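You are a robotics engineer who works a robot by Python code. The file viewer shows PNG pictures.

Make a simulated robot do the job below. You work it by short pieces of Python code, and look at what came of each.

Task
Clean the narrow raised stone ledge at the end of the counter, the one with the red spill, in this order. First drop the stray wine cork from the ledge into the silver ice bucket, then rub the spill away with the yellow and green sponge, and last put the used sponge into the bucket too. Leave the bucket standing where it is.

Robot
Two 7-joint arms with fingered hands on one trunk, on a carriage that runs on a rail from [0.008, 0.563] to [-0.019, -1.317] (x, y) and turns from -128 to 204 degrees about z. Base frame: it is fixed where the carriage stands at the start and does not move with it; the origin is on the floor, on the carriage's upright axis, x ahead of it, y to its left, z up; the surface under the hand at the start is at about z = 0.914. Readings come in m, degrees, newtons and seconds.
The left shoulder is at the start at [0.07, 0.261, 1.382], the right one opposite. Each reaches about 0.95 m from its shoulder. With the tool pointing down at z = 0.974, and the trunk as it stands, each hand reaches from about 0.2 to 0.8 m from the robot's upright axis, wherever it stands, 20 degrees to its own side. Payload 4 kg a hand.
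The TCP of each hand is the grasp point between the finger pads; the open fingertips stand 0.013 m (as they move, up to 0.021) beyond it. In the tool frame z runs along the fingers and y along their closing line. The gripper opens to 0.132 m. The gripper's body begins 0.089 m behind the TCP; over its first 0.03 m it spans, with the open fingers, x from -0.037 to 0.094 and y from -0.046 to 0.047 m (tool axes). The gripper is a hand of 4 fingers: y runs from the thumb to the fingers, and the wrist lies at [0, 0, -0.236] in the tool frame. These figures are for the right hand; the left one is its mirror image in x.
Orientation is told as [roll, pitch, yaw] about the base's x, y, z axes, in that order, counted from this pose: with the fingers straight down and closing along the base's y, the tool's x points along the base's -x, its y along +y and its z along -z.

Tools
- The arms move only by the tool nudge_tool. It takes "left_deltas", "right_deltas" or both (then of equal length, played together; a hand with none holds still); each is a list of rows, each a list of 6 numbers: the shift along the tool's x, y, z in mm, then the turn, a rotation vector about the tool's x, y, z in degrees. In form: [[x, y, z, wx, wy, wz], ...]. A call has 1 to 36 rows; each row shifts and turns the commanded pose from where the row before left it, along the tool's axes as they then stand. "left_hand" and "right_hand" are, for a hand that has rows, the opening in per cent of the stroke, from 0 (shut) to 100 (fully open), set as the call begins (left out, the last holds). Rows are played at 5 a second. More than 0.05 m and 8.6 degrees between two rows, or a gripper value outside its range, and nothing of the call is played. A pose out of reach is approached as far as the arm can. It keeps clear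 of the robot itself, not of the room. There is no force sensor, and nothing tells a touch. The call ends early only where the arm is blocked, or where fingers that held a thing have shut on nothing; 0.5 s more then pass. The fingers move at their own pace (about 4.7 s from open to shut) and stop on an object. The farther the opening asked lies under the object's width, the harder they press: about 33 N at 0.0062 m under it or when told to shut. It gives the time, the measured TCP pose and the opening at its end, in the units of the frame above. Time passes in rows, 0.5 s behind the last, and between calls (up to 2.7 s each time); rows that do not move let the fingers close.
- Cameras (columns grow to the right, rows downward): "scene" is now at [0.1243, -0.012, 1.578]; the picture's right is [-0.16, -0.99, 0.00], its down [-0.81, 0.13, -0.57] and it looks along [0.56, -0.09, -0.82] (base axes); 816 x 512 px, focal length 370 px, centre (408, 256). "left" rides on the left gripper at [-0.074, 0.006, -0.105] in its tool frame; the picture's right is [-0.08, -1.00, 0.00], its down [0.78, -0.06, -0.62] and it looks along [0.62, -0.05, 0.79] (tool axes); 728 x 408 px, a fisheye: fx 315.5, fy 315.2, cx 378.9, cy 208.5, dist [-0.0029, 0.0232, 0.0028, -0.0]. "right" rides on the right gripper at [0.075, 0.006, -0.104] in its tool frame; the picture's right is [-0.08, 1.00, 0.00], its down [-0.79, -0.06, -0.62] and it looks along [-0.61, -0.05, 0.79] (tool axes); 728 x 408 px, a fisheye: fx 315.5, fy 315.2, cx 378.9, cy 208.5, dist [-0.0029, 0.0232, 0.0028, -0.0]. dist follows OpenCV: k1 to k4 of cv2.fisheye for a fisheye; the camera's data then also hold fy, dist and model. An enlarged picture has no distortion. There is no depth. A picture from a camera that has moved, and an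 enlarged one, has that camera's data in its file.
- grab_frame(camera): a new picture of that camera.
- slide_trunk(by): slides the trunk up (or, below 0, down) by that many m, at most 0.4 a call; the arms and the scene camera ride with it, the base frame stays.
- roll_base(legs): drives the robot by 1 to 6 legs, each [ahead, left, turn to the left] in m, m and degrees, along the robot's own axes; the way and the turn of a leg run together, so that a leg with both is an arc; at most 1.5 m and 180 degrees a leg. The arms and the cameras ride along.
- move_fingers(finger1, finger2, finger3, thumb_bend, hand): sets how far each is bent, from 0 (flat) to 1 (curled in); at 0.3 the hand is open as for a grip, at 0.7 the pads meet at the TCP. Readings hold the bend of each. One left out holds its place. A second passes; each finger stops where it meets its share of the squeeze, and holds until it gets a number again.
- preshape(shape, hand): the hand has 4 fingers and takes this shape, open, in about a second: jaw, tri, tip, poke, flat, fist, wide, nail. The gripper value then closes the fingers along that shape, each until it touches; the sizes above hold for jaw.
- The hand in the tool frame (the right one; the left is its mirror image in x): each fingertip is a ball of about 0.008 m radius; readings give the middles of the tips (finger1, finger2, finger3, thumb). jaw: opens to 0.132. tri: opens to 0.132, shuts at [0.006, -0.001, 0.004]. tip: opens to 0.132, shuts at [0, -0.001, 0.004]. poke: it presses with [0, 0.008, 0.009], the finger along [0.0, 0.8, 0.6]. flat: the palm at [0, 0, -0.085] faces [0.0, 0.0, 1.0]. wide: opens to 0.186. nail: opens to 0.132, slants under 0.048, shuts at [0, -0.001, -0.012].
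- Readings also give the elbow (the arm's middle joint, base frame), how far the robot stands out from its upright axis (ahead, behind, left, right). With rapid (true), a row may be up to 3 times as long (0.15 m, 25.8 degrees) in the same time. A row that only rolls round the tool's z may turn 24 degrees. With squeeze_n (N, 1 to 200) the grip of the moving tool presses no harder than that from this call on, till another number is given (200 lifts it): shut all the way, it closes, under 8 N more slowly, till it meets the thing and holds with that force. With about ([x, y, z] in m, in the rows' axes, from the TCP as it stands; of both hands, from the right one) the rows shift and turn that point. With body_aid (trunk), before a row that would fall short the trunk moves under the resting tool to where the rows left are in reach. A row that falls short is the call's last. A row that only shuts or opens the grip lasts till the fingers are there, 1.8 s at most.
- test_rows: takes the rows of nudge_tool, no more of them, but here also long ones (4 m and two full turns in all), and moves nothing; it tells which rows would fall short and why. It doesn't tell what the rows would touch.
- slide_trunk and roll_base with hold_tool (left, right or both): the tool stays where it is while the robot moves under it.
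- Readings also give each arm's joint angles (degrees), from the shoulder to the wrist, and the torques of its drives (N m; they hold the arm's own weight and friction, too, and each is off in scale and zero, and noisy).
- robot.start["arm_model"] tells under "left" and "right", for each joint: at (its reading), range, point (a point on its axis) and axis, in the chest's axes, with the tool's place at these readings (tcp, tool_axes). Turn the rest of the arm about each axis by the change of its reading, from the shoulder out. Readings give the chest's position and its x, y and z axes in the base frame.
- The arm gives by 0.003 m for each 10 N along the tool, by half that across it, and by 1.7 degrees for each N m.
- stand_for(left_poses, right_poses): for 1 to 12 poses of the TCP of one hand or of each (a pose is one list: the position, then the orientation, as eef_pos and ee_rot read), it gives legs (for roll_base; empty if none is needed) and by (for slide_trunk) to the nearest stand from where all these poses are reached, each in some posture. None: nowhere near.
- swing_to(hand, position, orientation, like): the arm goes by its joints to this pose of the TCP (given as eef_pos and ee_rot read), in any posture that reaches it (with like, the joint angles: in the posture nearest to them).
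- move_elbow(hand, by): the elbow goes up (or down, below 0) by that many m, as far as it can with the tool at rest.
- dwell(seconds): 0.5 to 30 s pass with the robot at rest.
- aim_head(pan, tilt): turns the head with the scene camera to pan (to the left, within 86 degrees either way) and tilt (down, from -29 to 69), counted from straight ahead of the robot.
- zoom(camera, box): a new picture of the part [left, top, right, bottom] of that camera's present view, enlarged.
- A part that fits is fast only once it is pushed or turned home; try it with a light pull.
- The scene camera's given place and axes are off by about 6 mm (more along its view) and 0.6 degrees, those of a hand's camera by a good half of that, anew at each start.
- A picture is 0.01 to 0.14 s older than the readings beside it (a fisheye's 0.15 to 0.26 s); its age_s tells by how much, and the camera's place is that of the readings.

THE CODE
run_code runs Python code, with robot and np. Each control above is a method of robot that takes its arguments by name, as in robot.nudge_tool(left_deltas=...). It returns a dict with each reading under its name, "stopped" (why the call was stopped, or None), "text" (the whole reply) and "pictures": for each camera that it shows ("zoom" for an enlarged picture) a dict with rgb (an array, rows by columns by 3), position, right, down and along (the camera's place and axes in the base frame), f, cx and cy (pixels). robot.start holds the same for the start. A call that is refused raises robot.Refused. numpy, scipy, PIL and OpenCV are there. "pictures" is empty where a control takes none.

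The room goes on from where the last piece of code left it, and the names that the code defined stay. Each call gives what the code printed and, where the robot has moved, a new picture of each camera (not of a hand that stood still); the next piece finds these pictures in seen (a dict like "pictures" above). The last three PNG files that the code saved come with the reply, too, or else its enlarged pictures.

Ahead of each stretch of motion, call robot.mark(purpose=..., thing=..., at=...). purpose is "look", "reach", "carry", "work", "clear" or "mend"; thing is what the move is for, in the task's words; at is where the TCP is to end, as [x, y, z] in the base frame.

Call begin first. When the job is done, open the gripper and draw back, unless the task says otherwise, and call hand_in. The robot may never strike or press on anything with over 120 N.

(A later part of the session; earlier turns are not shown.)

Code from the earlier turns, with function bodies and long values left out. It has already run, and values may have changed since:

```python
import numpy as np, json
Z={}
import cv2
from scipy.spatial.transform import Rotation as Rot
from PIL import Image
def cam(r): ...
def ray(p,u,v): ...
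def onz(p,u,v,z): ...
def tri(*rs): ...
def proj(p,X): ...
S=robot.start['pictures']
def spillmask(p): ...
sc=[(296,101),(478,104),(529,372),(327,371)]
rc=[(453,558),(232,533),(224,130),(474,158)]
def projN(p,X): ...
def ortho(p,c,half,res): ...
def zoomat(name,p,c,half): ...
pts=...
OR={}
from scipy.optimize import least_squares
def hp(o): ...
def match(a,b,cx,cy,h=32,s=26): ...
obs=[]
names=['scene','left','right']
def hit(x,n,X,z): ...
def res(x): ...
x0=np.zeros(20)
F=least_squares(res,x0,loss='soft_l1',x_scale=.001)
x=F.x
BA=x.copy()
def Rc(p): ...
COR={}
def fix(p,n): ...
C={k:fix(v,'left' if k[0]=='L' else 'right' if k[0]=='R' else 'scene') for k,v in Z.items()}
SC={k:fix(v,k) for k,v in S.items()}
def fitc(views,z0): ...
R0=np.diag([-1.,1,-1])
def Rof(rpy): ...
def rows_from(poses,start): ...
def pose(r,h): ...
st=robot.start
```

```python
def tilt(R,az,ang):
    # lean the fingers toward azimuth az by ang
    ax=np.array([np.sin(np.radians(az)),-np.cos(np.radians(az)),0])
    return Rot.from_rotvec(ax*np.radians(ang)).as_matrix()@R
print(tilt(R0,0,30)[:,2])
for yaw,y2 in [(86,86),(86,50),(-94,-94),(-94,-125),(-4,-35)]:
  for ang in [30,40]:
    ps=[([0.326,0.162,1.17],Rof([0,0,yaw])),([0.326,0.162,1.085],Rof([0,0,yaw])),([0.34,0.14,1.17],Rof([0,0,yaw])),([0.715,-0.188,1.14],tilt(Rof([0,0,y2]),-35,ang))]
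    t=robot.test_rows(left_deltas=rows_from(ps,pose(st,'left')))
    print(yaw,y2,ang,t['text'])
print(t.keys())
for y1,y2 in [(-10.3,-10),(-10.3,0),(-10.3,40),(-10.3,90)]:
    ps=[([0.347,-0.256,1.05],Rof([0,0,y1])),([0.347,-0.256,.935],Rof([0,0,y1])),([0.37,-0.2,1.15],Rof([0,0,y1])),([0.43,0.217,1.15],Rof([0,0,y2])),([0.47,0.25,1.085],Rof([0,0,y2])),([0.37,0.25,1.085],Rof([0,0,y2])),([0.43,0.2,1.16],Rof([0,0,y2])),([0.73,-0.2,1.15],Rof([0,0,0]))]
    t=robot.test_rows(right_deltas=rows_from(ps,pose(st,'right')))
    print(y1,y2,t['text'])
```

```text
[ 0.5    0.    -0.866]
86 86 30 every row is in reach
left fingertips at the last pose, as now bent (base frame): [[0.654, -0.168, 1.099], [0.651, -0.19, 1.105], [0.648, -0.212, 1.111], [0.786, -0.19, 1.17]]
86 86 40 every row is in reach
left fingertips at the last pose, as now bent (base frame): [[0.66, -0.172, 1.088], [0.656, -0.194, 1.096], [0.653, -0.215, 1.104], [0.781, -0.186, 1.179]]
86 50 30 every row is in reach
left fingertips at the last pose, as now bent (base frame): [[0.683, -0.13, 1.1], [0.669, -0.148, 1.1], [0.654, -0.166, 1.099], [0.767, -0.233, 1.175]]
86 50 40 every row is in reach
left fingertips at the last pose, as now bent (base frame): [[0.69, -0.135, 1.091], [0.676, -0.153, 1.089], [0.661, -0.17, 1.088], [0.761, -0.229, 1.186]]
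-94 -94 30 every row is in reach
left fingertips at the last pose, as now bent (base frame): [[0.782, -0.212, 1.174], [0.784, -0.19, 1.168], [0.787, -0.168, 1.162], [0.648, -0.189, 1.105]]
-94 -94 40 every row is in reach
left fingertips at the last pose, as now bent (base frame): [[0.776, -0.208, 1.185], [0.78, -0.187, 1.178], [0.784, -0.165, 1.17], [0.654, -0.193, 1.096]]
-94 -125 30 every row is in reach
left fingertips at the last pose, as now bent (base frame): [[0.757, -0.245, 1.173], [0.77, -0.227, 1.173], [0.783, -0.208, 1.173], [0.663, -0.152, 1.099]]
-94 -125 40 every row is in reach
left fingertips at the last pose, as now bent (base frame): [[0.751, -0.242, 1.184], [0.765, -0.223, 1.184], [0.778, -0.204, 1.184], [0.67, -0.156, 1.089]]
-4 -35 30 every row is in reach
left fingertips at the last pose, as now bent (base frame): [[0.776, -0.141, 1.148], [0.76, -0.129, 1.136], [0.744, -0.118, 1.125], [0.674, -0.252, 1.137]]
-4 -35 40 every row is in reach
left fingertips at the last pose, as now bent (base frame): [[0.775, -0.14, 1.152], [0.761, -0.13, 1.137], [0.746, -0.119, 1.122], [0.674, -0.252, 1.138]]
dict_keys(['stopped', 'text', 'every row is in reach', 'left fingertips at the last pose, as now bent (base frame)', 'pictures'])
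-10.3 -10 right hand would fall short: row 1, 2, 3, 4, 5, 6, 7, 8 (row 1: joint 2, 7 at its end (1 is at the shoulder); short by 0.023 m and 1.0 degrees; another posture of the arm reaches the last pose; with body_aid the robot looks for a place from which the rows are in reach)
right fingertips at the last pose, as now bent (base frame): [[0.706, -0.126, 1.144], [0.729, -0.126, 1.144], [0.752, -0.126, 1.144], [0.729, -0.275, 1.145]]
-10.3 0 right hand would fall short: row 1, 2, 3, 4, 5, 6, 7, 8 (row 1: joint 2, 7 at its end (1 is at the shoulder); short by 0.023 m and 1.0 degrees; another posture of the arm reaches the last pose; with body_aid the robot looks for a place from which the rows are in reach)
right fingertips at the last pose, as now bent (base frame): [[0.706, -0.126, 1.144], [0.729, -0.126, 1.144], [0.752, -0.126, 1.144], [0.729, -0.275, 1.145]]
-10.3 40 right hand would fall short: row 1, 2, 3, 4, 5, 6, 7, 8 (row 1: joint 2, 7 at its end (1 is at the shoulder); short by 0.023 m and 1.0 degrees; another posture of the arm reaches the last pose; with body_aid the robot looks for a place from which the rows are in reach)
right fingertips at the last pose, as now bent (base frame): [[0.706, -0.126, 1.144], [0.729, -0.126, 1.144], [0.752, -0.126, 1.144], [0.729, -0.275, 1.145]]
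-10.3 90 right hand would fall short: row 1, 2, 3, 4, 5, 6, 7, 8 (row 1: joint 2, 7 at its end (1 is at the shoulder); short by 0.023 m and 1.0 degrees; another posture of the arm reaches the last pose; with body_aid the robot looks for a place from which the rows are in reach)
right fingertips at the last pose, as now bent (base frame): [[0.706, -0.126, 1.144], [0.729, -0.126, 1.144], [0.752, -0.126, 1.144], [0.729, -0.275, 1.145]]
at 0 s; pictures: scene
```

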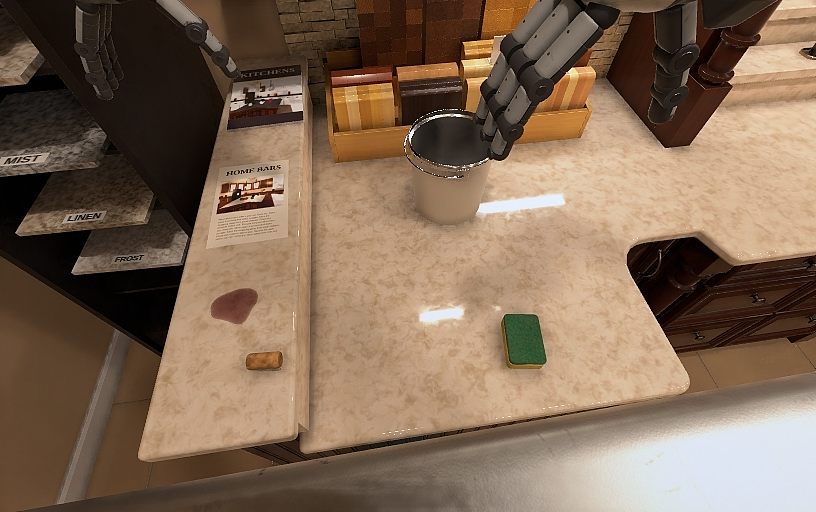

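```python
AM=robot.start['arm_model']
def fk(h,q,chest=np.array([0,0,1.3823])):
    m=AM[h];R=np.eye(3);t=np.zeros(3);P=[]
    for i in range(7):
        p=np.array(m['point'][i]);a=np.array(m['axis'][i]);a=a/np.linalg.norm(a)
        P.append(R@p+t+chest)
        Ri=Rot.from_rotvec(a*np.radians(q[i]-m['at'][i])).as_matrix()
        t=t+R@(p-Ri@p);R=R@Ri
    return R@np.array(m['tcp'])+t+chest,R@np.array(m['tool_axes']).T,np.array(P)
def ik(h,p,R,q0,chest=np.array([0,0,1.3823]),w=2e-3):
    rg=np.array(AM[h]['range']);mid=rg.mean(1);hw=(rg[:,1]-rg[:,0])/2
    def f(q):
        a,B,_=fk(h,q,chest)
        return np.r_[(a-p)*10,Rot.from_matrix(B@R.T).as_rotvec()*3,w*10*((q-mid)/hw)**3]
    r=least_squares(f,np.clip(q0,rg[:,0]+.1,rg[:,1]-.1),bounds=(rg[:,0],rg[:,1]),max_nfev=80)
    return r.x,np.linalg.norm(r.fun[:6])
rng=np.random.default_rng(0)
def sols(h,p,R,chest=np.array([0,0,1.3823]),n=8):
    rg=np.array(AM[h]['range']);out=[]
    for i in range(n):
        q,e=ik(h,np.array(p),R,rng.uniform(rg[:,0],rg[:,1]),chest)
        if e<.01 and not any(np.abs(q-o).max()<25 for o in out): out.append(q)
    return out
np.set_printoptions(precision=3,suppress=True,linewidth=150)
for nm,p,y in [('sponge',[.347,-.256,.935],-10),('sponge',[.347,-.256,.935],170),('spill',[.43,.217,1.085],0),('spill',[.43,.217,1.085],180),('bucket',[.73,-.2,1.13],0),('bucket',[.73,-.2,1.13],180)]:
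    for q in sols('right',p,Rof([0,0,y])): print(nm,y,q.round(0),'elbow',fk('right',q)[2][3])
```

```text
sponge -10 [  33.   57.  -61.  123. -125.   88.  159.] elbow [ 0.208 -0.557  1.201]
sponge -10 [ 102.   38. -147.  121. -111.   43. -172.] elbow [ 0.374 -0.475  1.42 ]
sponge 170 [  68.   59. -116.  140.   47.  -73. -169.] elbow [ 0.265 -0.567  1.29 ]
sponge 170 [  60.   58.  -92.  122. -119.   75.  -13.] elbow [ 0.26  -0.562  1.269]
spill 0 [ 87. -17. -97.  87.  87. -84.  14.] elbow [ 0.417 -0.125  1.36 ]
spill 0 [ 87. -19. -98.  62. -89.  83. 171.] elbow [ 0.412 -0.112  1.362]
spill 180 [ 87. -19. -97.  62. -89.  83.  -9.] elbow [ 0.412 -0.112  1.361]
bucket 0 [ 67. -21.  43.  63. 129. 111.  65.] elbow [ 0.406 -0.146  1.267]
bucket 0 [ 91.  21. -96.  66.  93. -86. -45.] elbow [ 0.429 -0.365  1.388]
bucket 180 [ 91.  18. -97.  39. -84.  86. -69.] elbow [ 0.433 -0.349  1.385]
bucket 180 [ 92.  21. -96.  66.  94. -86. 135.] elbow [ 0.429 -0.365  1.39 ]
bucket 180 [ 110.  -21.  139.   63.   51.   66. -115.] elbow [ 0.412 -0.149  1.484]
at 0 s; pictures: none, as the robot has not moved
```

```python
for yaw in [-94,86]:
    q=np.array(AM['left']['at'])
    for nm,p,y,by in [('mid',[.47,.19,1.24],yaw/2,0),('cork',[.326,.162,1.087],yaw,0),('lift',[.34,.15,1.17],yaw,0),('bucket',[.73,-.2,1.15],yaw/2,-.32),('bucket in',[.73,-.2,1.06],yaw/2,-.32),('sponge',[.347,-.256,.94],-10,-.32),('spill',[.43,.217,1.095],0,-.32),('bucket',[.733,-.2,1.16],0,-.32),('bucket',[.733,-.2,1.03],0,-.32)]:
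        ch=np.array([by*0.0144,by,1.3823]);q,e=ik('left',np.array(p),Rof([0,0,y]),q,ch);print(yaw,nm,q.round(0),round(e,4),fk('left',q,ch)[2][3])
print([onz(SC['scene'],100,118,z) for z in (1.3,1.1,.9)])
print(robot.stand_for(left_poses=[[.733,-.2,1.16,0,0,0],[.733,-.2,1.03,0,0,0],[.347,-.256,.94,0,0,-10],[.43,.217,1.095,0,0,0]])['text'])
```

```text
-94 mid [ 111.   44. -103.  107.  -75.   88.  -76.] 0.0 [0.343 0.497 1.482]
-94 cork [  92.   42. -104.  133.  -97.   80.  -92.] 0.0002 [0.369 0.485 1.386]
-94 lift [ 104.   40. -101.  131.  -83.   82.  -95.] 0.0001 [0.367 0.478 1.451]
-94 bucket [  92.    8.  -97.   31.  -84.   88. -114.] 0.0002 [ 0.439 -0.04   1.392]
-94 bucket in [  84.    6.  -93.   27.  -90.   83. -116.] 0.0003 [ 0.437 -0.05   1.339]
-94 sponge [  73.   23. -106.  111. -114.   76.   -7.] 0.0001 [0.402 0.059 1.269]
-94 spill [ 60.  87. -66.  98. -92.  84. -79.] 0.0001 [0.114 0.312 1.369]
-94 bucket [ 93.   7. -97.  29. -83.  89. -68.] 0.0002 [ 0.439 -0.046  1.397]
-94 bucket [ 81.   4. -91.  22. -92.  81. -72.] 0.0005 [ 0.434 -0.065  1.321]
86 mid [ 112.   44. -103.  107.  -75.   88.   14.] 0.0 [0.342 0.497 1.482]
86 cork [  92.   42. -103.  133.  -97.   80.   88.] 0.0002 [0.369 0.486 1.384]
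86 lift [ 105.   40. -102.  131.  -83.   81.   85.] 0.0001 [0.366 0.478 1.453]
86 bucket [ 92.   8. -97.  31. -83.  88. -24.] 0.0002 [ 0.439 -0.04   1.392]
86 bucket in [ 84.   6. -93.  27. -90.  83. -26.] 0.0003 [ 0.437 -0.05   1.339]
86 sponge [  73.   23. -106.  111. -114.   76.   -7.] 0.0001 [0.402 0.059 1.269]
86 spill [ 60.  87. -66.  98. -92.  84. -79.] 0.0001 [0.114 0.312 1.369]
86 bucket [ 93.   7. -97.  29. -83.  89. -68.] 0.0002 [ 0.439 -0.046  1.397]
86 bucket [ 81.   4. -91.  22. -92.  81. -72.] 0.0005 [ 0.434 -0.065  1.321]
[array([0.591, 0.312, 1.3  ]), array([0.928, 0.544, 1.1  ]), array([1.265, 0.776, 0.9  ])]
legs: [[0.0, 0.0, -60.0]]
by: 0.0
at 0 s; pictures: scene
```

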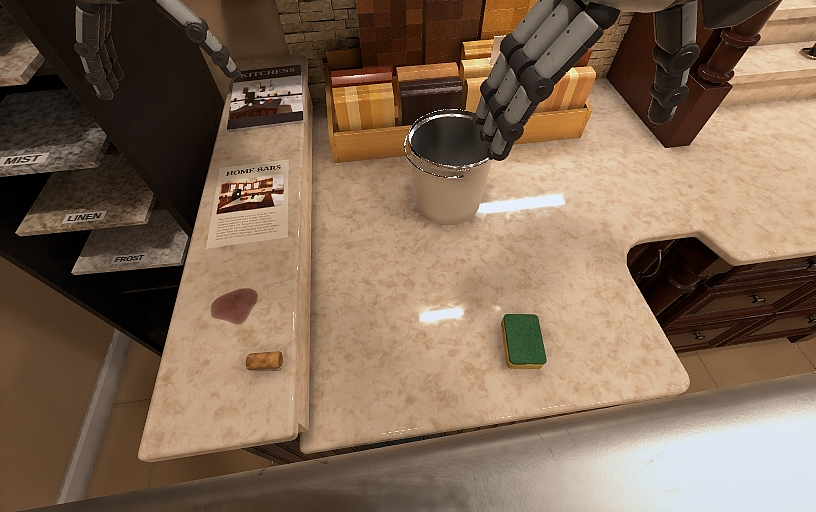

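```python
from scipy.spatial.transform import Slerp
from math import comb
def bez(P,n=300):
    P=np.array(P,float);t=np.linspace(0,1,n)[:,None];k=len(P)-1
    return sum(comb(k,i)*t**i*(1-t)**(k-i)*P[i] for i in range(k+1))
def ease(n,a=.3):
    t=(np.arange(n)+.5)/n;v=np.minimum(1,np.minimum(t,1-t)/a);v=np.sin(v*np.pi/2);return np.cumsum(v)/v.sum()
def path(ctrl,Ra,Rb,n,r0=0,r1=1):
    B=bez(ctrl) if len(ctrl)<20 else np.array(ctrl)
    L=np.r_[0,np.cumsum(np.linalg.norm(np.diff(B,axis=0),axis=1))];L/=L[-1]
    sl=Slerp([0,1],Rot.from_matrix([Ra,Rb]))
    return [(np.array([np.interp(s,L,B[:,i]) for i in range(3)]),sl(np.clip((s-r0)/(r1-r0),0,1)).as_matrix()) for s in ease(n)]
def show(r):
    print('stopped',r['stopped'],'t',r['time'])
    for k in ['left_eef_pos','left_ee_rot','left_width','left_bend','left_fingertips','left_joint angles','left_joint torques','left_elbow','chest position','robot x, y, heading']: print(' ',k,r[k])
def chk(rows):
    a=np.array(rows);print('rows',len(a),'max mm',np.linalg.norm(a[:,:3],axis=1).max().round(1),'deg',np.linalg.norm(a[:,3:],axis=1).max().round(1))
    t=robot.test_rows(left_deltas=rows);print(t['text']);return 'every row is in reach' in t['text']
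np.set_printoptions(precision=4,suppress=True,linewidth=150)
p0,Ra=pose(st,'left');Rk=Rof([0,0,-94]);pre=np.array([.3265,.1622,1.135])
rows=rows_from(path([p0,[.36,.168,1.28],pre],Ra,Rk,18,0,.9),(p0,Ra))
if chk(rows):
    robot.mark(purpose='reach',thing='wine cork',at=[.3265,.1622,1.088])
    r=robot.nudge_tool(left_deltas=rows,left_hand=36);show(r)
```

```text
rows 18 max mm 26.8 deg 7.4
every row is in reach
left fingertips at the last pose, as now bent (base frame): [[0.399, 0.134, 1.131], [0.4, 0.157, 1.131], [0.402, 0.18, 1.131], [0.251, 0.167, 1.132]]
stopped None t 3.9
  left_eef_pos [0.3264, 0.1609, 1.1365]
  left_ee_rot [0.1, 0.0, -93.9]
  left_width 0.047
  left_bend [0.56, 0.56, 0.56, 0.56]
  left_fingertips [[-0.0232, 0.0322, 0.0043], [-0.0006, 0.0323, 0.006], [0.023, 0.0319, 0.0053], [-0.0002, -0.0334, 0.0043]]
  left_joint angles [93.0, 42.7, -95.4, 133.7, -90.8, 86.1, -92.9]
  left_joint torques [15.09, 1.89, 7.59, -0.89, 0.76, -0.07, 0.04]
  left_elbow [0.3656, 0.4899, 1.395]
  chest position [-0.0002, -0.0001, 1.3838]
  robot x, y, heading [-0.0009, 0.0025, -0.0]
at 4 s; pictures: scene, left
```

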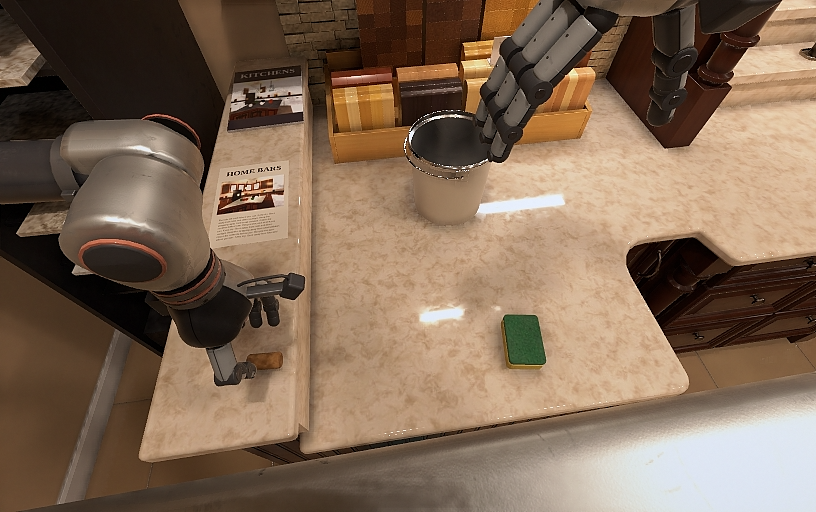

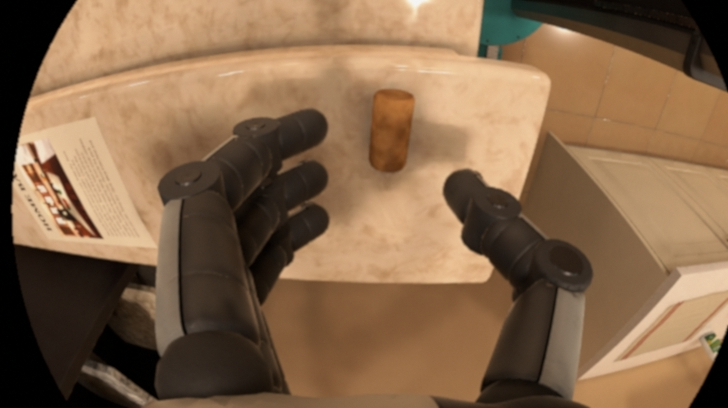

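```python
z1=robot.zoom(camera='left',box=[290,70,500,250]);c1=fix(z1,'left')
im=c1['rgb'].copy()
p,R=pose(r,'left')
for cc,col in [(c1,(0,255,0)),(cam(z1),(255,0,0))]:
    for t in r['left_fingertips']:
        X=p+R@np.array(t);u=proj(cc,X);d=(X-cc['position'])@cc['along']
        cv2.circle(im,tuple(int(v) for v in u),int(.008*cc['f']/d),col,1)
ax=np.array([np.cos(np.radians(86)),np.sin(np.radians(86)),0]);nx=np.array([ax[1],-ax[0],0])
for e in(-.0225,.0225):
    P=np.array([np.array([.3262,.1622,1.0775])+e*ax+.0115*(nx*np.cos(a)+np.array([0,0,1])*np.sin(a)) for a in np.linspace(0,6.283,40)])
    cv2.polylines(im,[projN(c1,P).round().astype(np.int32)],True,(0,255,255),1)
Image.fromarray(im).save('c1.png')
```

```text
at 4 s; pictures: c1.png
```

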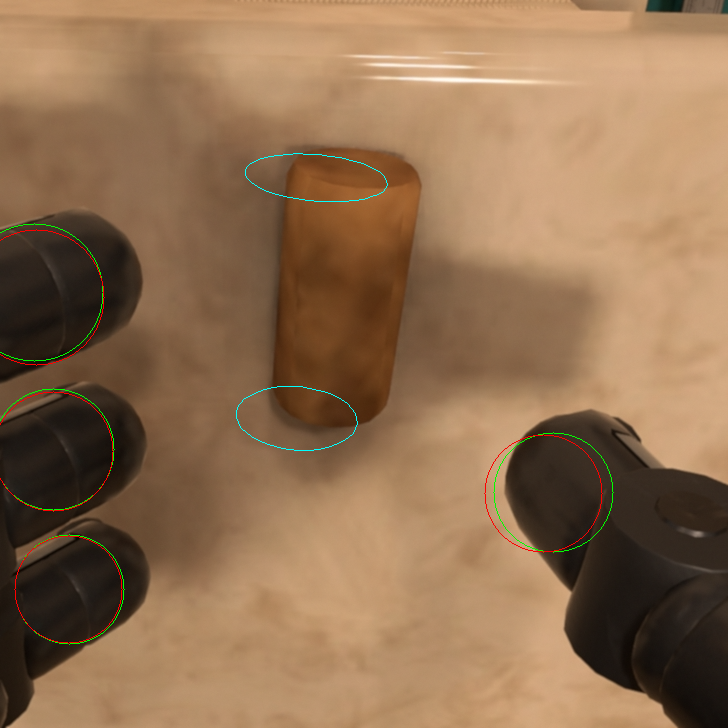

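```python
V={'scene':(S['scene'],'scene'),'left':(S['left'],'left'),'right':(S['right'],'right')}
L2=robot.grab_frame(camera='left')['pictures']['left'];V['left2']=(L2,'left')
print(L2['position'],seen['left']['position'],cam(z1)['position'],seen['scene']['position'],seen['scene']['along'])
def addview(key,name,P,cs,others,thr=.72):
    ims=[]
    for c in cs:
        try: o=ortho(zoomat(name,P,c,.05),c,.05,.0005)
        except Exception as e: print(c,'no',str(e)[:60]);continue
        OR[c,key]=o;ims.append(o)
        for a in others:
            if (c,a) not in OR: continue
            out=[]
            for cx,cy in [(60,60),(140,60),(60,140),(140,140),(100,100)]:
                m,dx,dy=match(OR[c,a],o,cx,cy)
                if m>thr:
                    Xa=np.array([c[0]-(cy-100)*.0005,c[1]-(cx-100)*.0005,c[2]]);obs.append((a,Xa,key,Xa-np.array([dy,dx,0])*.0005,c[2]>1));out.append((round(float(-dy*.5),1),round(float(-dx*.5),1)))
            if out: print(c,a,key,out)
    return ims
S2=robot.grab_frame(camera='scene')['pictures']['scene'];V['scene2']=(S2,'scene')
new=[(0.275,0.17,1.066),(0.38,0.17,1.066),(0.33,0.03,0.914),(0.44,0.03,0.914)]
old=[pts[0],pts[3],pts[7],pts[9]]
i0=addview('scene2','scene',S2,new+old,['scene'])
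i1=addview('left2','left',L2,new+old,['scene','scene2','left','right'])
Image.fromarray(np.vstack([np.hstack(i0),np.hstack(i1)])).save('o1.png')
```

```text
[0.326  0.0867 1.2397] [0.326  0.0867 1.2397] [0.326  0.0867 1.2397] [ 0.1244 -0.0121  1.5799] [ 0.5635 -0.0906 -0.8211]
(0.28, 0.24, 1.066) scene scene2 [(0.0, 0.2), (0.0, 0.1), (0.0, 0.0), (0.3, -0.1)]
(0.48, 0.16, 1.066) scene scene2 [(0.0, 0.0)]
(0.52, -0.02, 0.914) scene scene2 [(-0.1, 0.0), (-0.0, -0.0), (-0.0, 0.0), (0.0, 0.0), (-0.0, 0.0)]
(0.62, -0.02, 0.914) scene scene2 [(0.0, 0.0), (0.0, -0.0), (-0.1, 0.1), (-0.1, -0.0), (-0.0, 0.0)]
(0.275, 0.17, 1.066) scene2 left2 [(-6.8, 4.5), (-7.5, 3.1), (-6.6, 3.6)]
(0.33, 0.03, 0.914) no -5 is not a number from 0 to 408
(0.28, 0.24, 1.066) scene left2 [(-7.7, 4.1)]
(0.28, 0.24, 1.066) scene2 left2 [(-7.5, 4.0)]
(0.28, 0.24, 1.066) left left2 [(-8.0, 0.3)]
(0.28, 0.24, 1.066) right left2 [(-3.9, -0.2)]
(0.48, 0.16, 1.066) scene left2 [(-8.3, 4.8), (-7.9, 4.3), (-7.7, 4.5)]
(0.48, 0.16, 1.066) scene2 left2 [(-8.3, 4.8)]
(0.48, 0.16, 1.066) left left2 [(-12.0, 1.6), (-10.7, 1.6), (-11.2, 1.0)]
(0.52, -0.02, 0.914) no -22 is not a number from 0 to 408
(0.62, -0.02, 0.914) no the box must be [left, top, right, bottom]
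Traceback (most recent call last):
  File "code13", line 24, in <module>
    Image.fromarray(np.vstack([np.hstack(i0),np.hstack(i1)])).save('o1.png')
                    ~~~~~~~~~^^^^^^^^^^^^^^^^^^^^^^^^^^^^^^^
ValueError: all the input array dimensions except for the concatenation axis must match exactly, but along dimension 1, the array at index 0 has size 1600 and the array at index 1 has size 1000
at 4 s; pictures: 087_zoom.png, 088_zoom.png, 089_zoom.png
```

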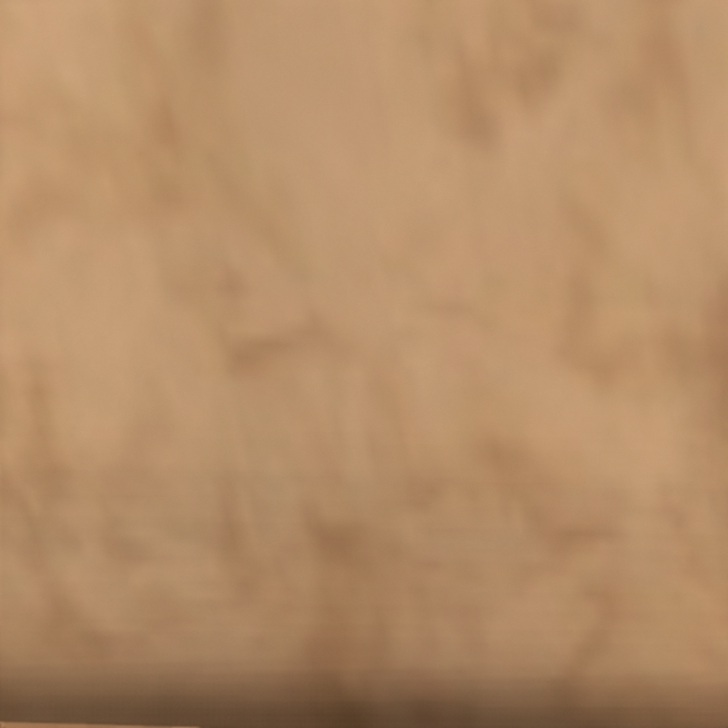

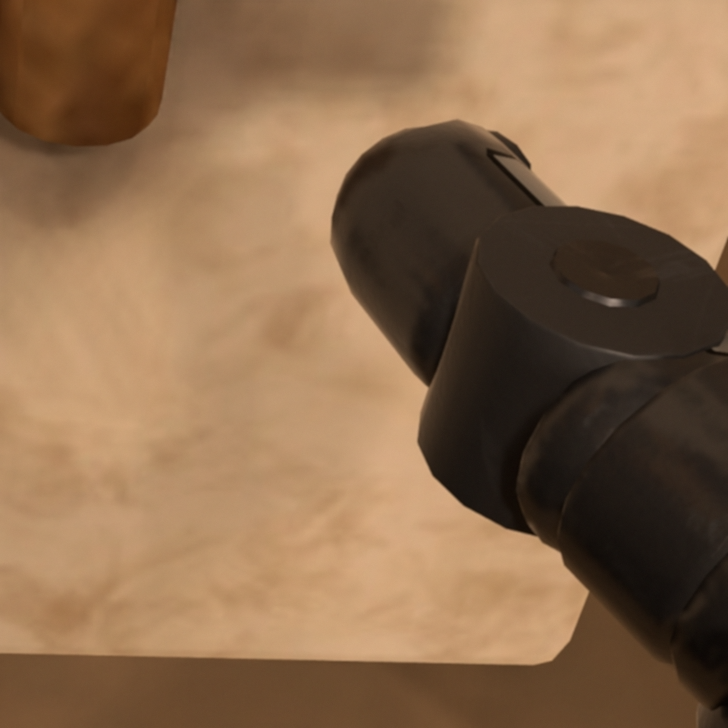

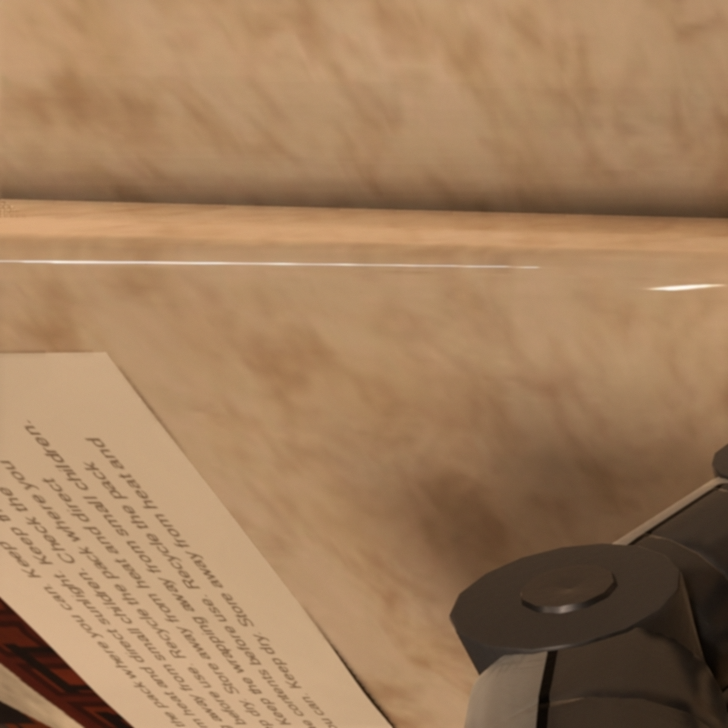

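```python
def bundle(extra=None):
    keys=list(V)
    def hit2(x,k,X,z):
        P,n=V[k];i=names.index(n);j=20+6*keys.index(k);R=Rc(P)
        o=P['position'];d=Rot.from_rotvec(R@x[6*i+3:6*i+6]+x[j+3:j+6]).apply(X-o);o=o+R@x[6*i:6*i+3]+x[j:j+3]
        return o+d*((z-o[2])/d[:,2])[:,None]
    G={}
    for a,Xa,b,Xb,L in obs: G.setdefault((a,b,bool(L)),[]).append((Xa,Xb))
    G={k:np.array(v) for k,v in G.items()}
    def res(x):
        r=[]
        for (a,b,L),v in G.items():
            z=x[18] if L else x[19]
            r+=list((hit2(x,a,v[:,0],z)-hit2(x,b,v[:,1],z))[:,:2].ravel()/.0003)
        r+=list(x[0:3]/np.array([.004,.004,.007]))+list(x[3:6]/np.radians(.4))
        for i in(1,2): r+=list(x[6*i:6*i+3]/np.array([.0025,.0025,.004]))+list(x[6*i+3:6*i+6]/np.radians(.25))
        r.append((x[19]-.914)/.003)
        for j in range(len(keys)): r+=list(x[20+6*j:23+6*j]/.0004)+list(x[23+6*j:26+6*j]/np.radians(.05))
        return np.array(r)
    x0=np.zeros(20+6*len(keys));x0[18:20]=1.066,.914
    F=least_squares(res,x0,loss='soft_l1',f_scale=2,x_scale=.001);x=F.x
    sd=np.sqrt(np.diag(np.linalg.inv(F.jac.T@F.jac)))
    print(x[:18].reshape(3,6),x[18:20],'cost',F.cost);print('sd',sd[:20])
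    for i,n in enumerate(names): COR[n]=(x[6*i:6*i+3],x[6*i+3:6*i+6])
    return x
print(COR);x=bundle()
C={k:fix(v,'left' if k[0]=='L' else 'right' if k[0]=='R' else 'scene') for k,v in Z.items()};c1=fix(z1,'left')
ck,e=tri(ray(C['cork'],426,387),ray(C['Lcork'],463,479),ray(C['Rcork'],264,320),ray(c1,342,294));print(ck,e)
im=c1['rgb'].copy()
for t in r['left_fingertips']:
    X=p+R@np.array(t);u=proj(c1,X);d=(X-c1['position'])@c1['along']
    cv2.circle(im,tuple(int(v) for v in u),int(.008*c1['f']/d),(0,255,0),1)
for e in(-.0215,.0215):
    P=np.array([ck+e*ax+.011*(nx*np.cos(a)+np.array([0,0,1])*np.sin(a)) for a in np.linspace(0,6.283,40)])
    cv2.polylines(im,[projN(c1,P).round().astype(np.int32)],True,(0,255,255),1)
Image.fromarray(im).save('c1.png')
```

```text
{'scene': (array([ 0.002 ,  0.0027, -0.0048]), array([ 0.0044, -0.0103,  0.0061])), 'left': (array([ 0.0007, -0.    ,  0.0025]), array([-0.0004, -0.0097, -0.0002])), 'right': (array([0.0016, 0.0049, 0.0014]), array([ 0.    ,  0.0019, -0.0014]))}
[[ 0.0046  0.0065 -0.0119  0.0043 -0.0099  0.0058]
 [-0.0008  0.0014  0.0004 -0.0003 -0.0097 -0.0006]
 [-0.0027  0.0026 -0.0038  0.      0.0018 -0.0016]] [1.0626 0.9078] cost 44.94153463313933
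sd [0.0016 0.0015 0.0024 0.0009 0.0018 0.0023 0.0009 0.0015 0.0018 0.0009 0.0019 0.0022 0.0017 0.0017 0.0022 0.001  0.0019 0.0022 0.0023 0.0025]
[0.3212 0.1625 1.0747] [0.0003, 0.0003, 0.0003, 0.0004]
at 4 s; pictures: c1.png
```

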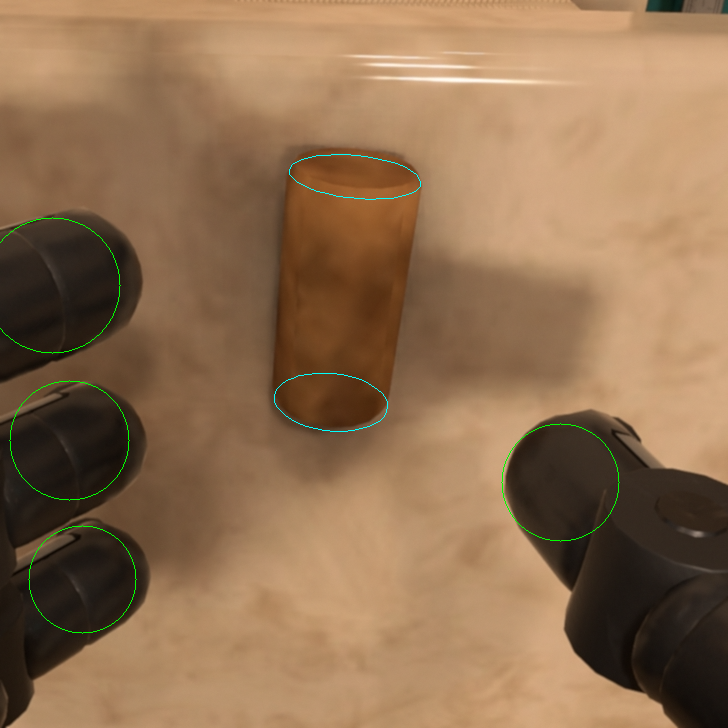

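```python
cur=np.array([.3262,.1612,1.1358]);g=np.array([.322,.1625,1.0808])
rows=rows_from(path([cur,[.322,.1625,1.115],g],Rk,Rk,7),(cur,Rk))
robot.mark(purpose='reach',thing='wine cork',at=g.tolist())
r=robot.nudge_tool(left_deltas=rows);show(r)
Image.fromarray(r['pictures']['left']['rgb']).save('a.png')
if not r['stopped']:
    r=robot.nudge_tool(left_deltas=[[0]*6],left_hand=0,squeeze_n=10);show(r)
```

```text
stopped None t 5.7
  left_eef_pos [0.321, 0.1628, 1.0798]
  left_ee_rot [0.1, 0.0, -93.9]
  left_width 0.047
  left_bend [0.56, 0.56, 0.56, 0.56]
  left_fingertips [[-0.0232, 0.0322, 0.0043], [-0.0006, 0.0323, 0.006], [0.023, 0.0319, 0.0053], [-0.0002, -0.0334, 0.0043]]
  left_joint angles [86.9, 42.3, -99.4, 133.3, -99.7, 83.2, -92.1]
  left_joint torques [14.77, 2.58, 7.43, -0.06, 0.8, -0.15, 0.04]
  left_elbow [0.3682, 0.4915, 1.3636]
  chest position [-0.0002, -0.0, 1.3838]
  robot x, y, heading [-0.0009, 0.0025, -0.0]
Traceback (most recent call last):
  File "code15", line 5, in <module>
    Image.fromarray(r['pictures']['left']['rgb']).save('a.png')
                    ~~~~~~~~~~~~~^^^^^^^^
KeyError: 'left'
at 6 s; pictures: scene, left
```

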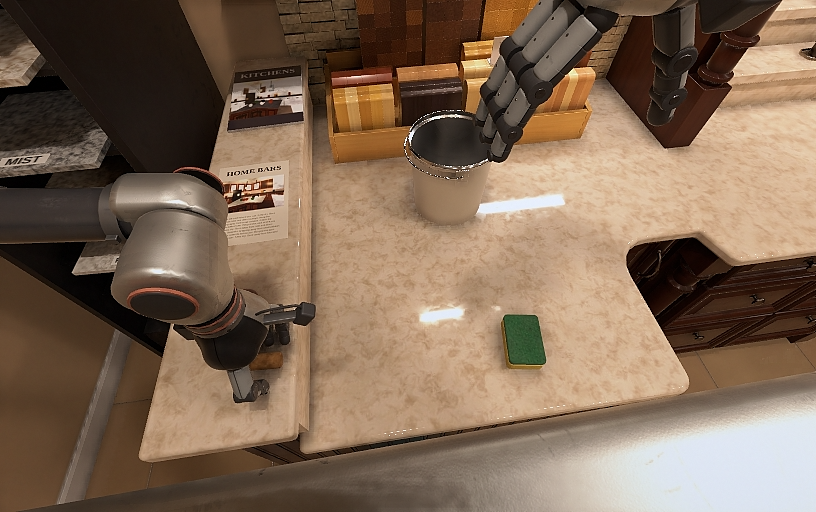

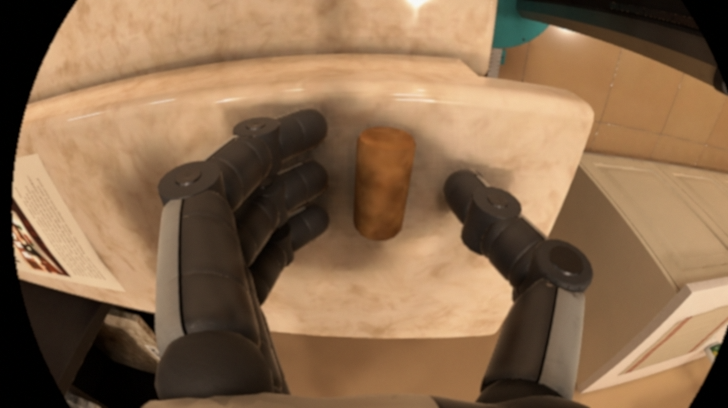

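```python
L3=seen['left'];V['left3']=(L3,'left')
_=addview('left3','left',L3,[new[0],pts[0],pts[3],new[3]],['scene','scene2','left','right','left2'])
r=robot.nudge_tool(left_deltas=[[0]*6],left_hand=0,squeeze_n=10);show(r)
x=bundle()
Image.fromarray(robot.grab_frame(camera='left')['pictures']['left']['rgb'][80:300,250:520]).save('a.png')
```

```text
(0.28, 0.24, 1.066) scene left3 [(-5.5, 7.7), (-6.4, 8.1), (-6.5, 7.7)]
(0.28, 0.24, 1.066) scene2 left3 [(-5.4, 7.4), (-6.5, 8.0)]
(0.28, 0.24, 1.066) left left3 [(-5.9, 3.9), (-6.1, 4.5), (-6.4, 4.6)]
(0.28, 0.24, 1.066) right left3 [(-1.6, 3.4), (-2.1, 3.7), (-2.2, 3.6)]
(0.28, 0.24, 1.066) left2 left3 [(2.4, 3.6)]
(0.48, 0.16, 1.066) scene left3 [(-3.3, 6.4), (-3.3, 6.0), (-3.3, 5.9), (-3.1, 6.1)]
(0.48, 0.16, 1.066) scene2 left3 [(-3.2, 6.0)]
(0.48, 0.16, 1.066) left left3 [(-7.2, 2.4), (-7.0, 2.8), (-6.2, 2.8)]
(0.48, 0.16, 1.066) right left3 [(-1.4, 2.7)]
(0.48, 0.16, 1.066) left2 left3 [(5.0, 1.2), (4.5, 1.2)]
(0.44, 0.03, 0.914) left2 left3 [(3.2, -1.4), (3.1, -1.3)]
stopped None t 7.6
  left_eef_pos [0.3211, 0.1629, 1.0799]
  left_ee_rot [0.1, 0.0, -93.8]
  left_width 0.0179
  left_bend [0.64, 0.64, 0.64, 0.64]
  left_fingertips [[-0.0228, 0.0175, 0.0042], [0.0004, 0.0165, 0.0055], [0.0232, 0.0175, 0.0053], [-0.0001, -0.0181, 0.0033]]
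  left_joint angles [86.9, 42.3, -99.4, 133.3, -99.7, 83.2, -92.0]
  left_joint torques [14.48, 1.21, 7.79, -0.02, 0.72, -0.08, 0.08]
  left_elbow [0.3682, 0.4915, 1.3636]
  chest position [-0.0002, -0.0, 1.3837]
  robot x, y, heading [-0.0009, 0.0025, -0.0]
[[ 0.0018  0.0054 -0.0082  0.0044 -0.0102  0.0058]
 [-0.0014  0.0014  0.0024 -0.0007 -0.0097 -0.001 ]
 [ 0.0012  0.0027 -0.0013 -0.      0.002  -0.0015]] [1.0647 0.9111] cost 73.2017400240897
sd [0.0013 0.0015 0.0021 0.0009 0.0018 0.0023 0.0008 0.0013 0.0017 0.0009 0.0018 0.0021 0.0014 0.0016 0.002  0.001  0.0019 0.0022 0.002  0.0021]
at 8 s; pictures: scene, left, a.png
```

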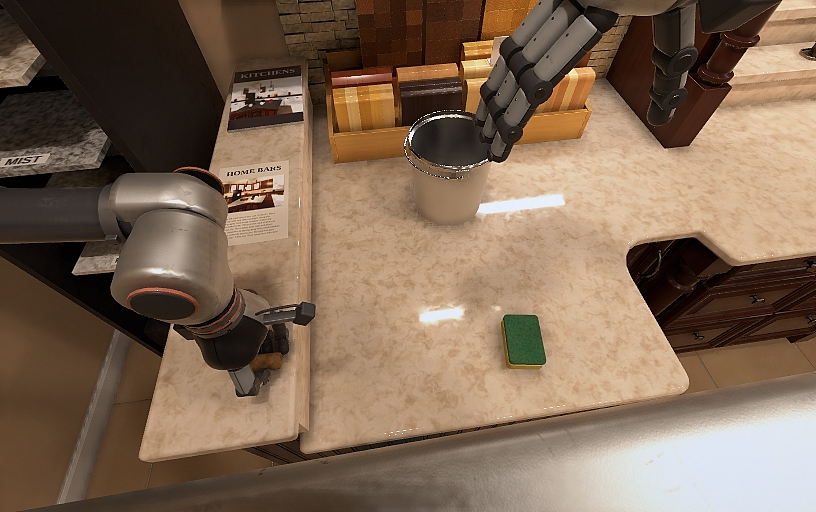

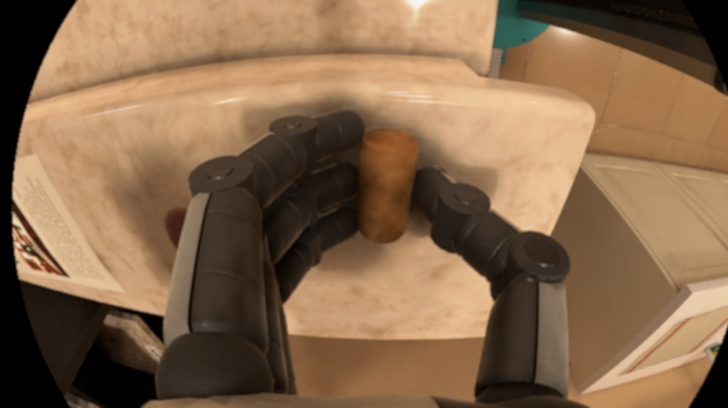

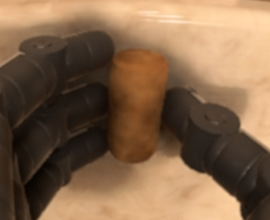

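```python
cur=g.copy();up=np.array([.345,.15,1.16])
robot.mark(purpose='carry',thing='wine cork',at=up.tolist())
rows=rows_from(path([cur,cur+[0,0,.06],up],Rk,Rk,7),(cur,Rk))
r=robot.nudge_tool(left_deltas=rows);show(r)
robot.mark(purpose='look',thing='silver ice bucket',at=up.tolist())
r=robot.aim_head(pan=-20,tilt=22)
```

```text
stopped None t 9.4
  left_eef_pos [0.344, 0.1494, 1.1596]
  left_ee_rot [-0.1, -0.1, -93.9]
  left_width 0.0179
  left_bend [0.64, 0.64, 0.64, 0.64]
  left_fingertips [[-0.0228, 0.0175, 0.0042], [0.0004, 0.0165, 0.0055], [0.0232, 0.0175, 0.0053], [-0.0001, -0.0181, 0.0033]]
  left_joint angles [95.2, 40.8, -93.3, 129.8, -87.0, 87.6, -95.1]
  left_joint torques [15.71, 1.22, 8.11, -1.74, 0.74, -0.17, 0.08]
  left_elbow [0.3703, 0.4804, 1.4081]
  chest position [0.0003, -0.0001, 1.3819]
  robot x, y, heading [-0.0009, 0.0025, -0.0]
at 11 s; pictures: scene, left
```

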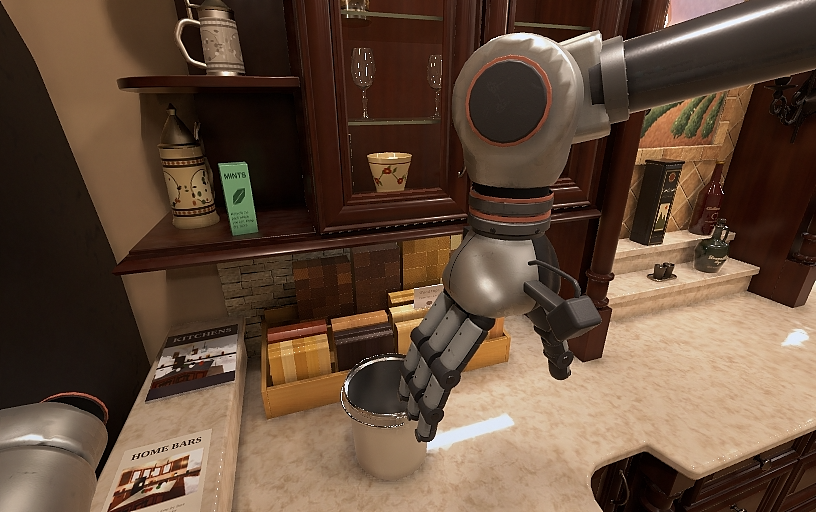

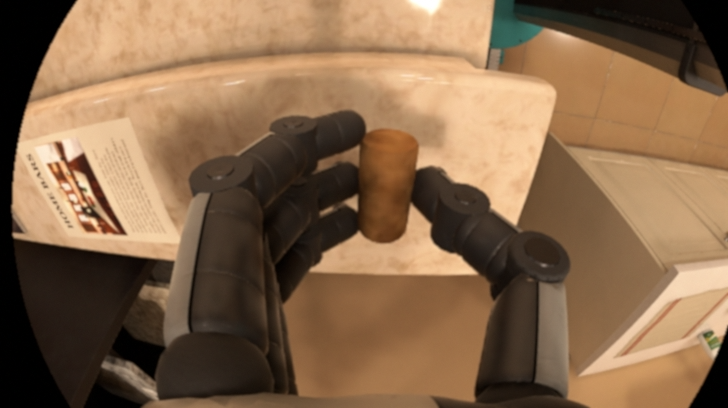

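```python
H1=fix(seen['scene'],'scene');print(H1['position'])
for z in (1.30,1.33,1.35,1.37): print(z,onz(H1,112,274,z),onz(H1,300,251,z),onz(H1,460,232,z))
print('column base',onz(H1,577,361,.912),onz(H1,602,358,.912),'tray',onz(H1,266,419,.912),onz(H1,508,363,.912))
Z['cab1']=robot.zoom(camera='scene',box=[100,170,360,300])
Z['bk2']=robot.zoom(camera='scene',box=[320,340,460,490])
Z['right']=robot.zoom(camera='scene',box=[560,0,816,260])
```

```text
[ 0.1327 -0.0321  1.6285]
1.3 [1.036  0.3297 1.3   ] [ 1.0331 -0.0646  1.3   ] [ 1.0252 -0.5032  1.3   ]
1.33 [0.9535 0.2966 1.33  ] [ 0.9509 -0.0616  1.33  ] [ 0.9437 -0.4602  1.33  ]
1.35 [0.8985 0.2746 1.35  ] [ 0.8961 -0.0596  1.35  ] [ 0.8894 -0.4315  1.35  ]
1.37 [0.8435 0.2526 1.37  ] [ 0.8413 -0.0576  1.37  ] [ 0.835  -0.4028  1.37  ]
column base [ 0.8317 -0.817   0.912 ] [ 0.8168 -0.8988  0.912 ] tray [0.9175 0.0708 0.912 ] [ 0.8957 -0.6165  0.912 ]
at 11 s; pictures: 102_zoom.png, 103_zoom.png, 104_zoom.png
```

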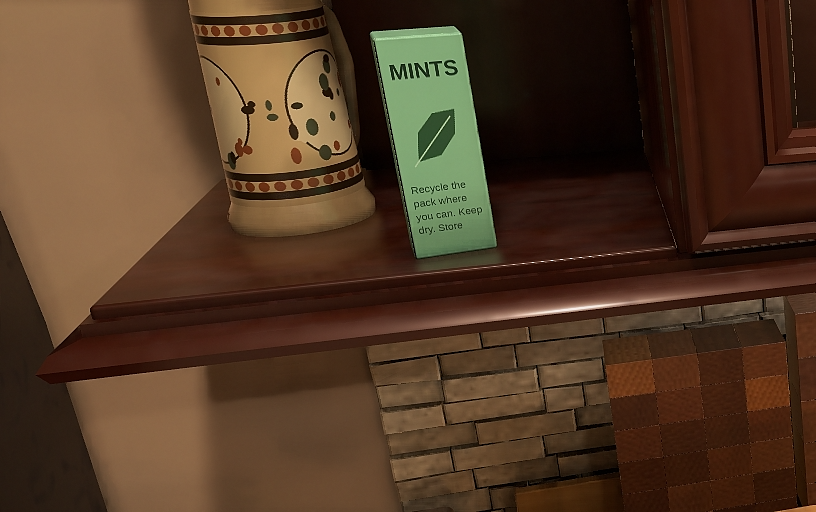

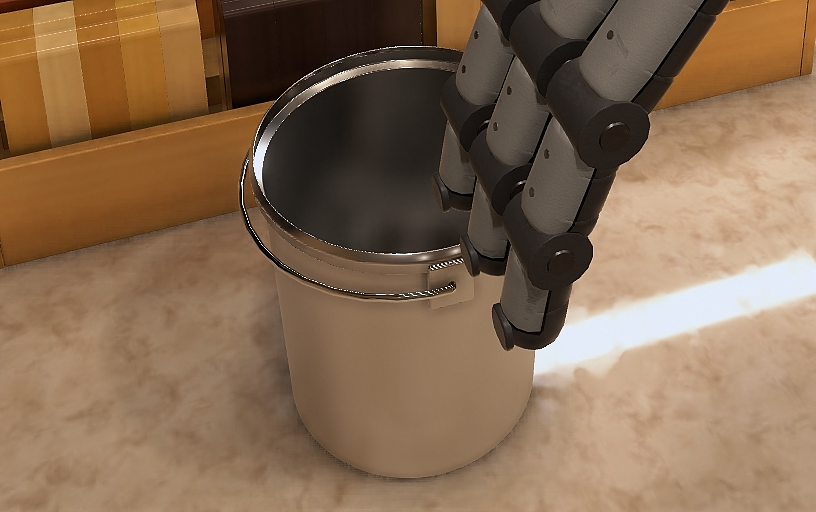

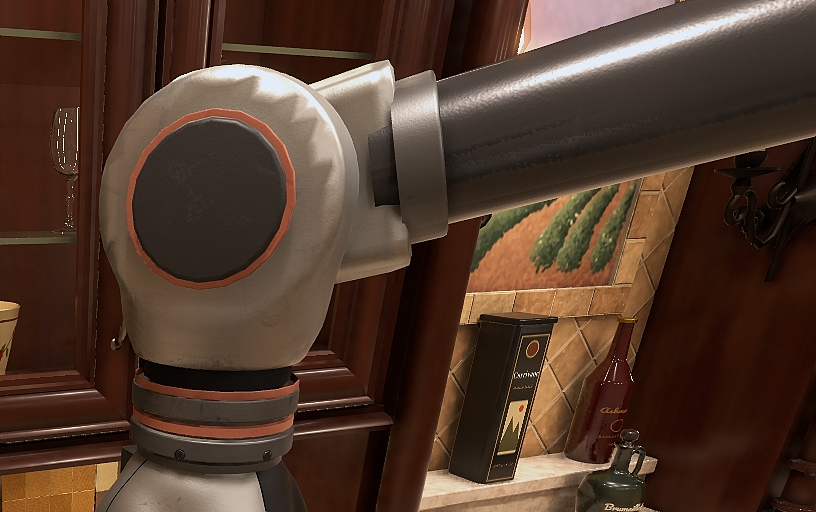

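```python
robot.mark(purpose='carry',thing='wine cork',at=[.34,-.18,1.16])
r=robot.roll_base(legs=[[-0.0047,-0.33,0]]);show(r)
r=robot.aim_head(pan=32,tilt=45);show(r)
```

```text
stopped None t 13.4
  left_eef_pos [0.3398, -0.1733, 1.1601]
  left_ee_rot [0.1, 0.2, -94.1]
  left_width 0.0172
  left_bend [0.65, 0.65, 0.65, 0.65]
  left_fingertips [[-0.0228, 0.0175, 0.0042], [0.0004, 0.0165, 0.0055], [0.0232, 0.0175, 0.0053], [0.0003, -0.019, 0.0047]]
  left_joint angles [95.2, 40.9, -93.2, 130.0, -86.9, 87.6, -95.0]
  left_joint torques [15.75, 1.05, 7.93, -1.46, 0.77, 0.0, 0.04]
  left_elbow [0.3654, 0.16, 1.4088]
  chest position [-0.0048, -0.3238, 1.3832]
  robot x, y, heading [-0.0031, -0.3233, -0.3]
stopped None t 15.1
  left_eef_pos [0.3387, -0.1723, 1.1593]
  left_ee_rot [0.1, 0.1, -94.0]
  left_width 0.0172
  left_bend [0.65, 0.65, 0.65, 0.65]
  left_fingertips [[-0.0228, 0.0175, 0.0042], [0.0004, 0.0165, 0.0055], [0.0232, 0.0175, 0.0053], [0.0003, -0.019, 0.0047]]
  left_joint angles [95.2, 40.9, -93.2, 129.9, -86.9, 87.6, -95.0]
  left_joint torques [15.15, 1.38, 7.61, -1.71, 0.79, -0.12, 0.1]
  left_elbow [0.3654, 0.16, 1.4088]
  chest position [-0.0057, -0.3223, 1.3826]
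  robot x, y, heading [-0.0031, -0.3233, -0.3]
at 15 s; pictures: scene, right, left
```

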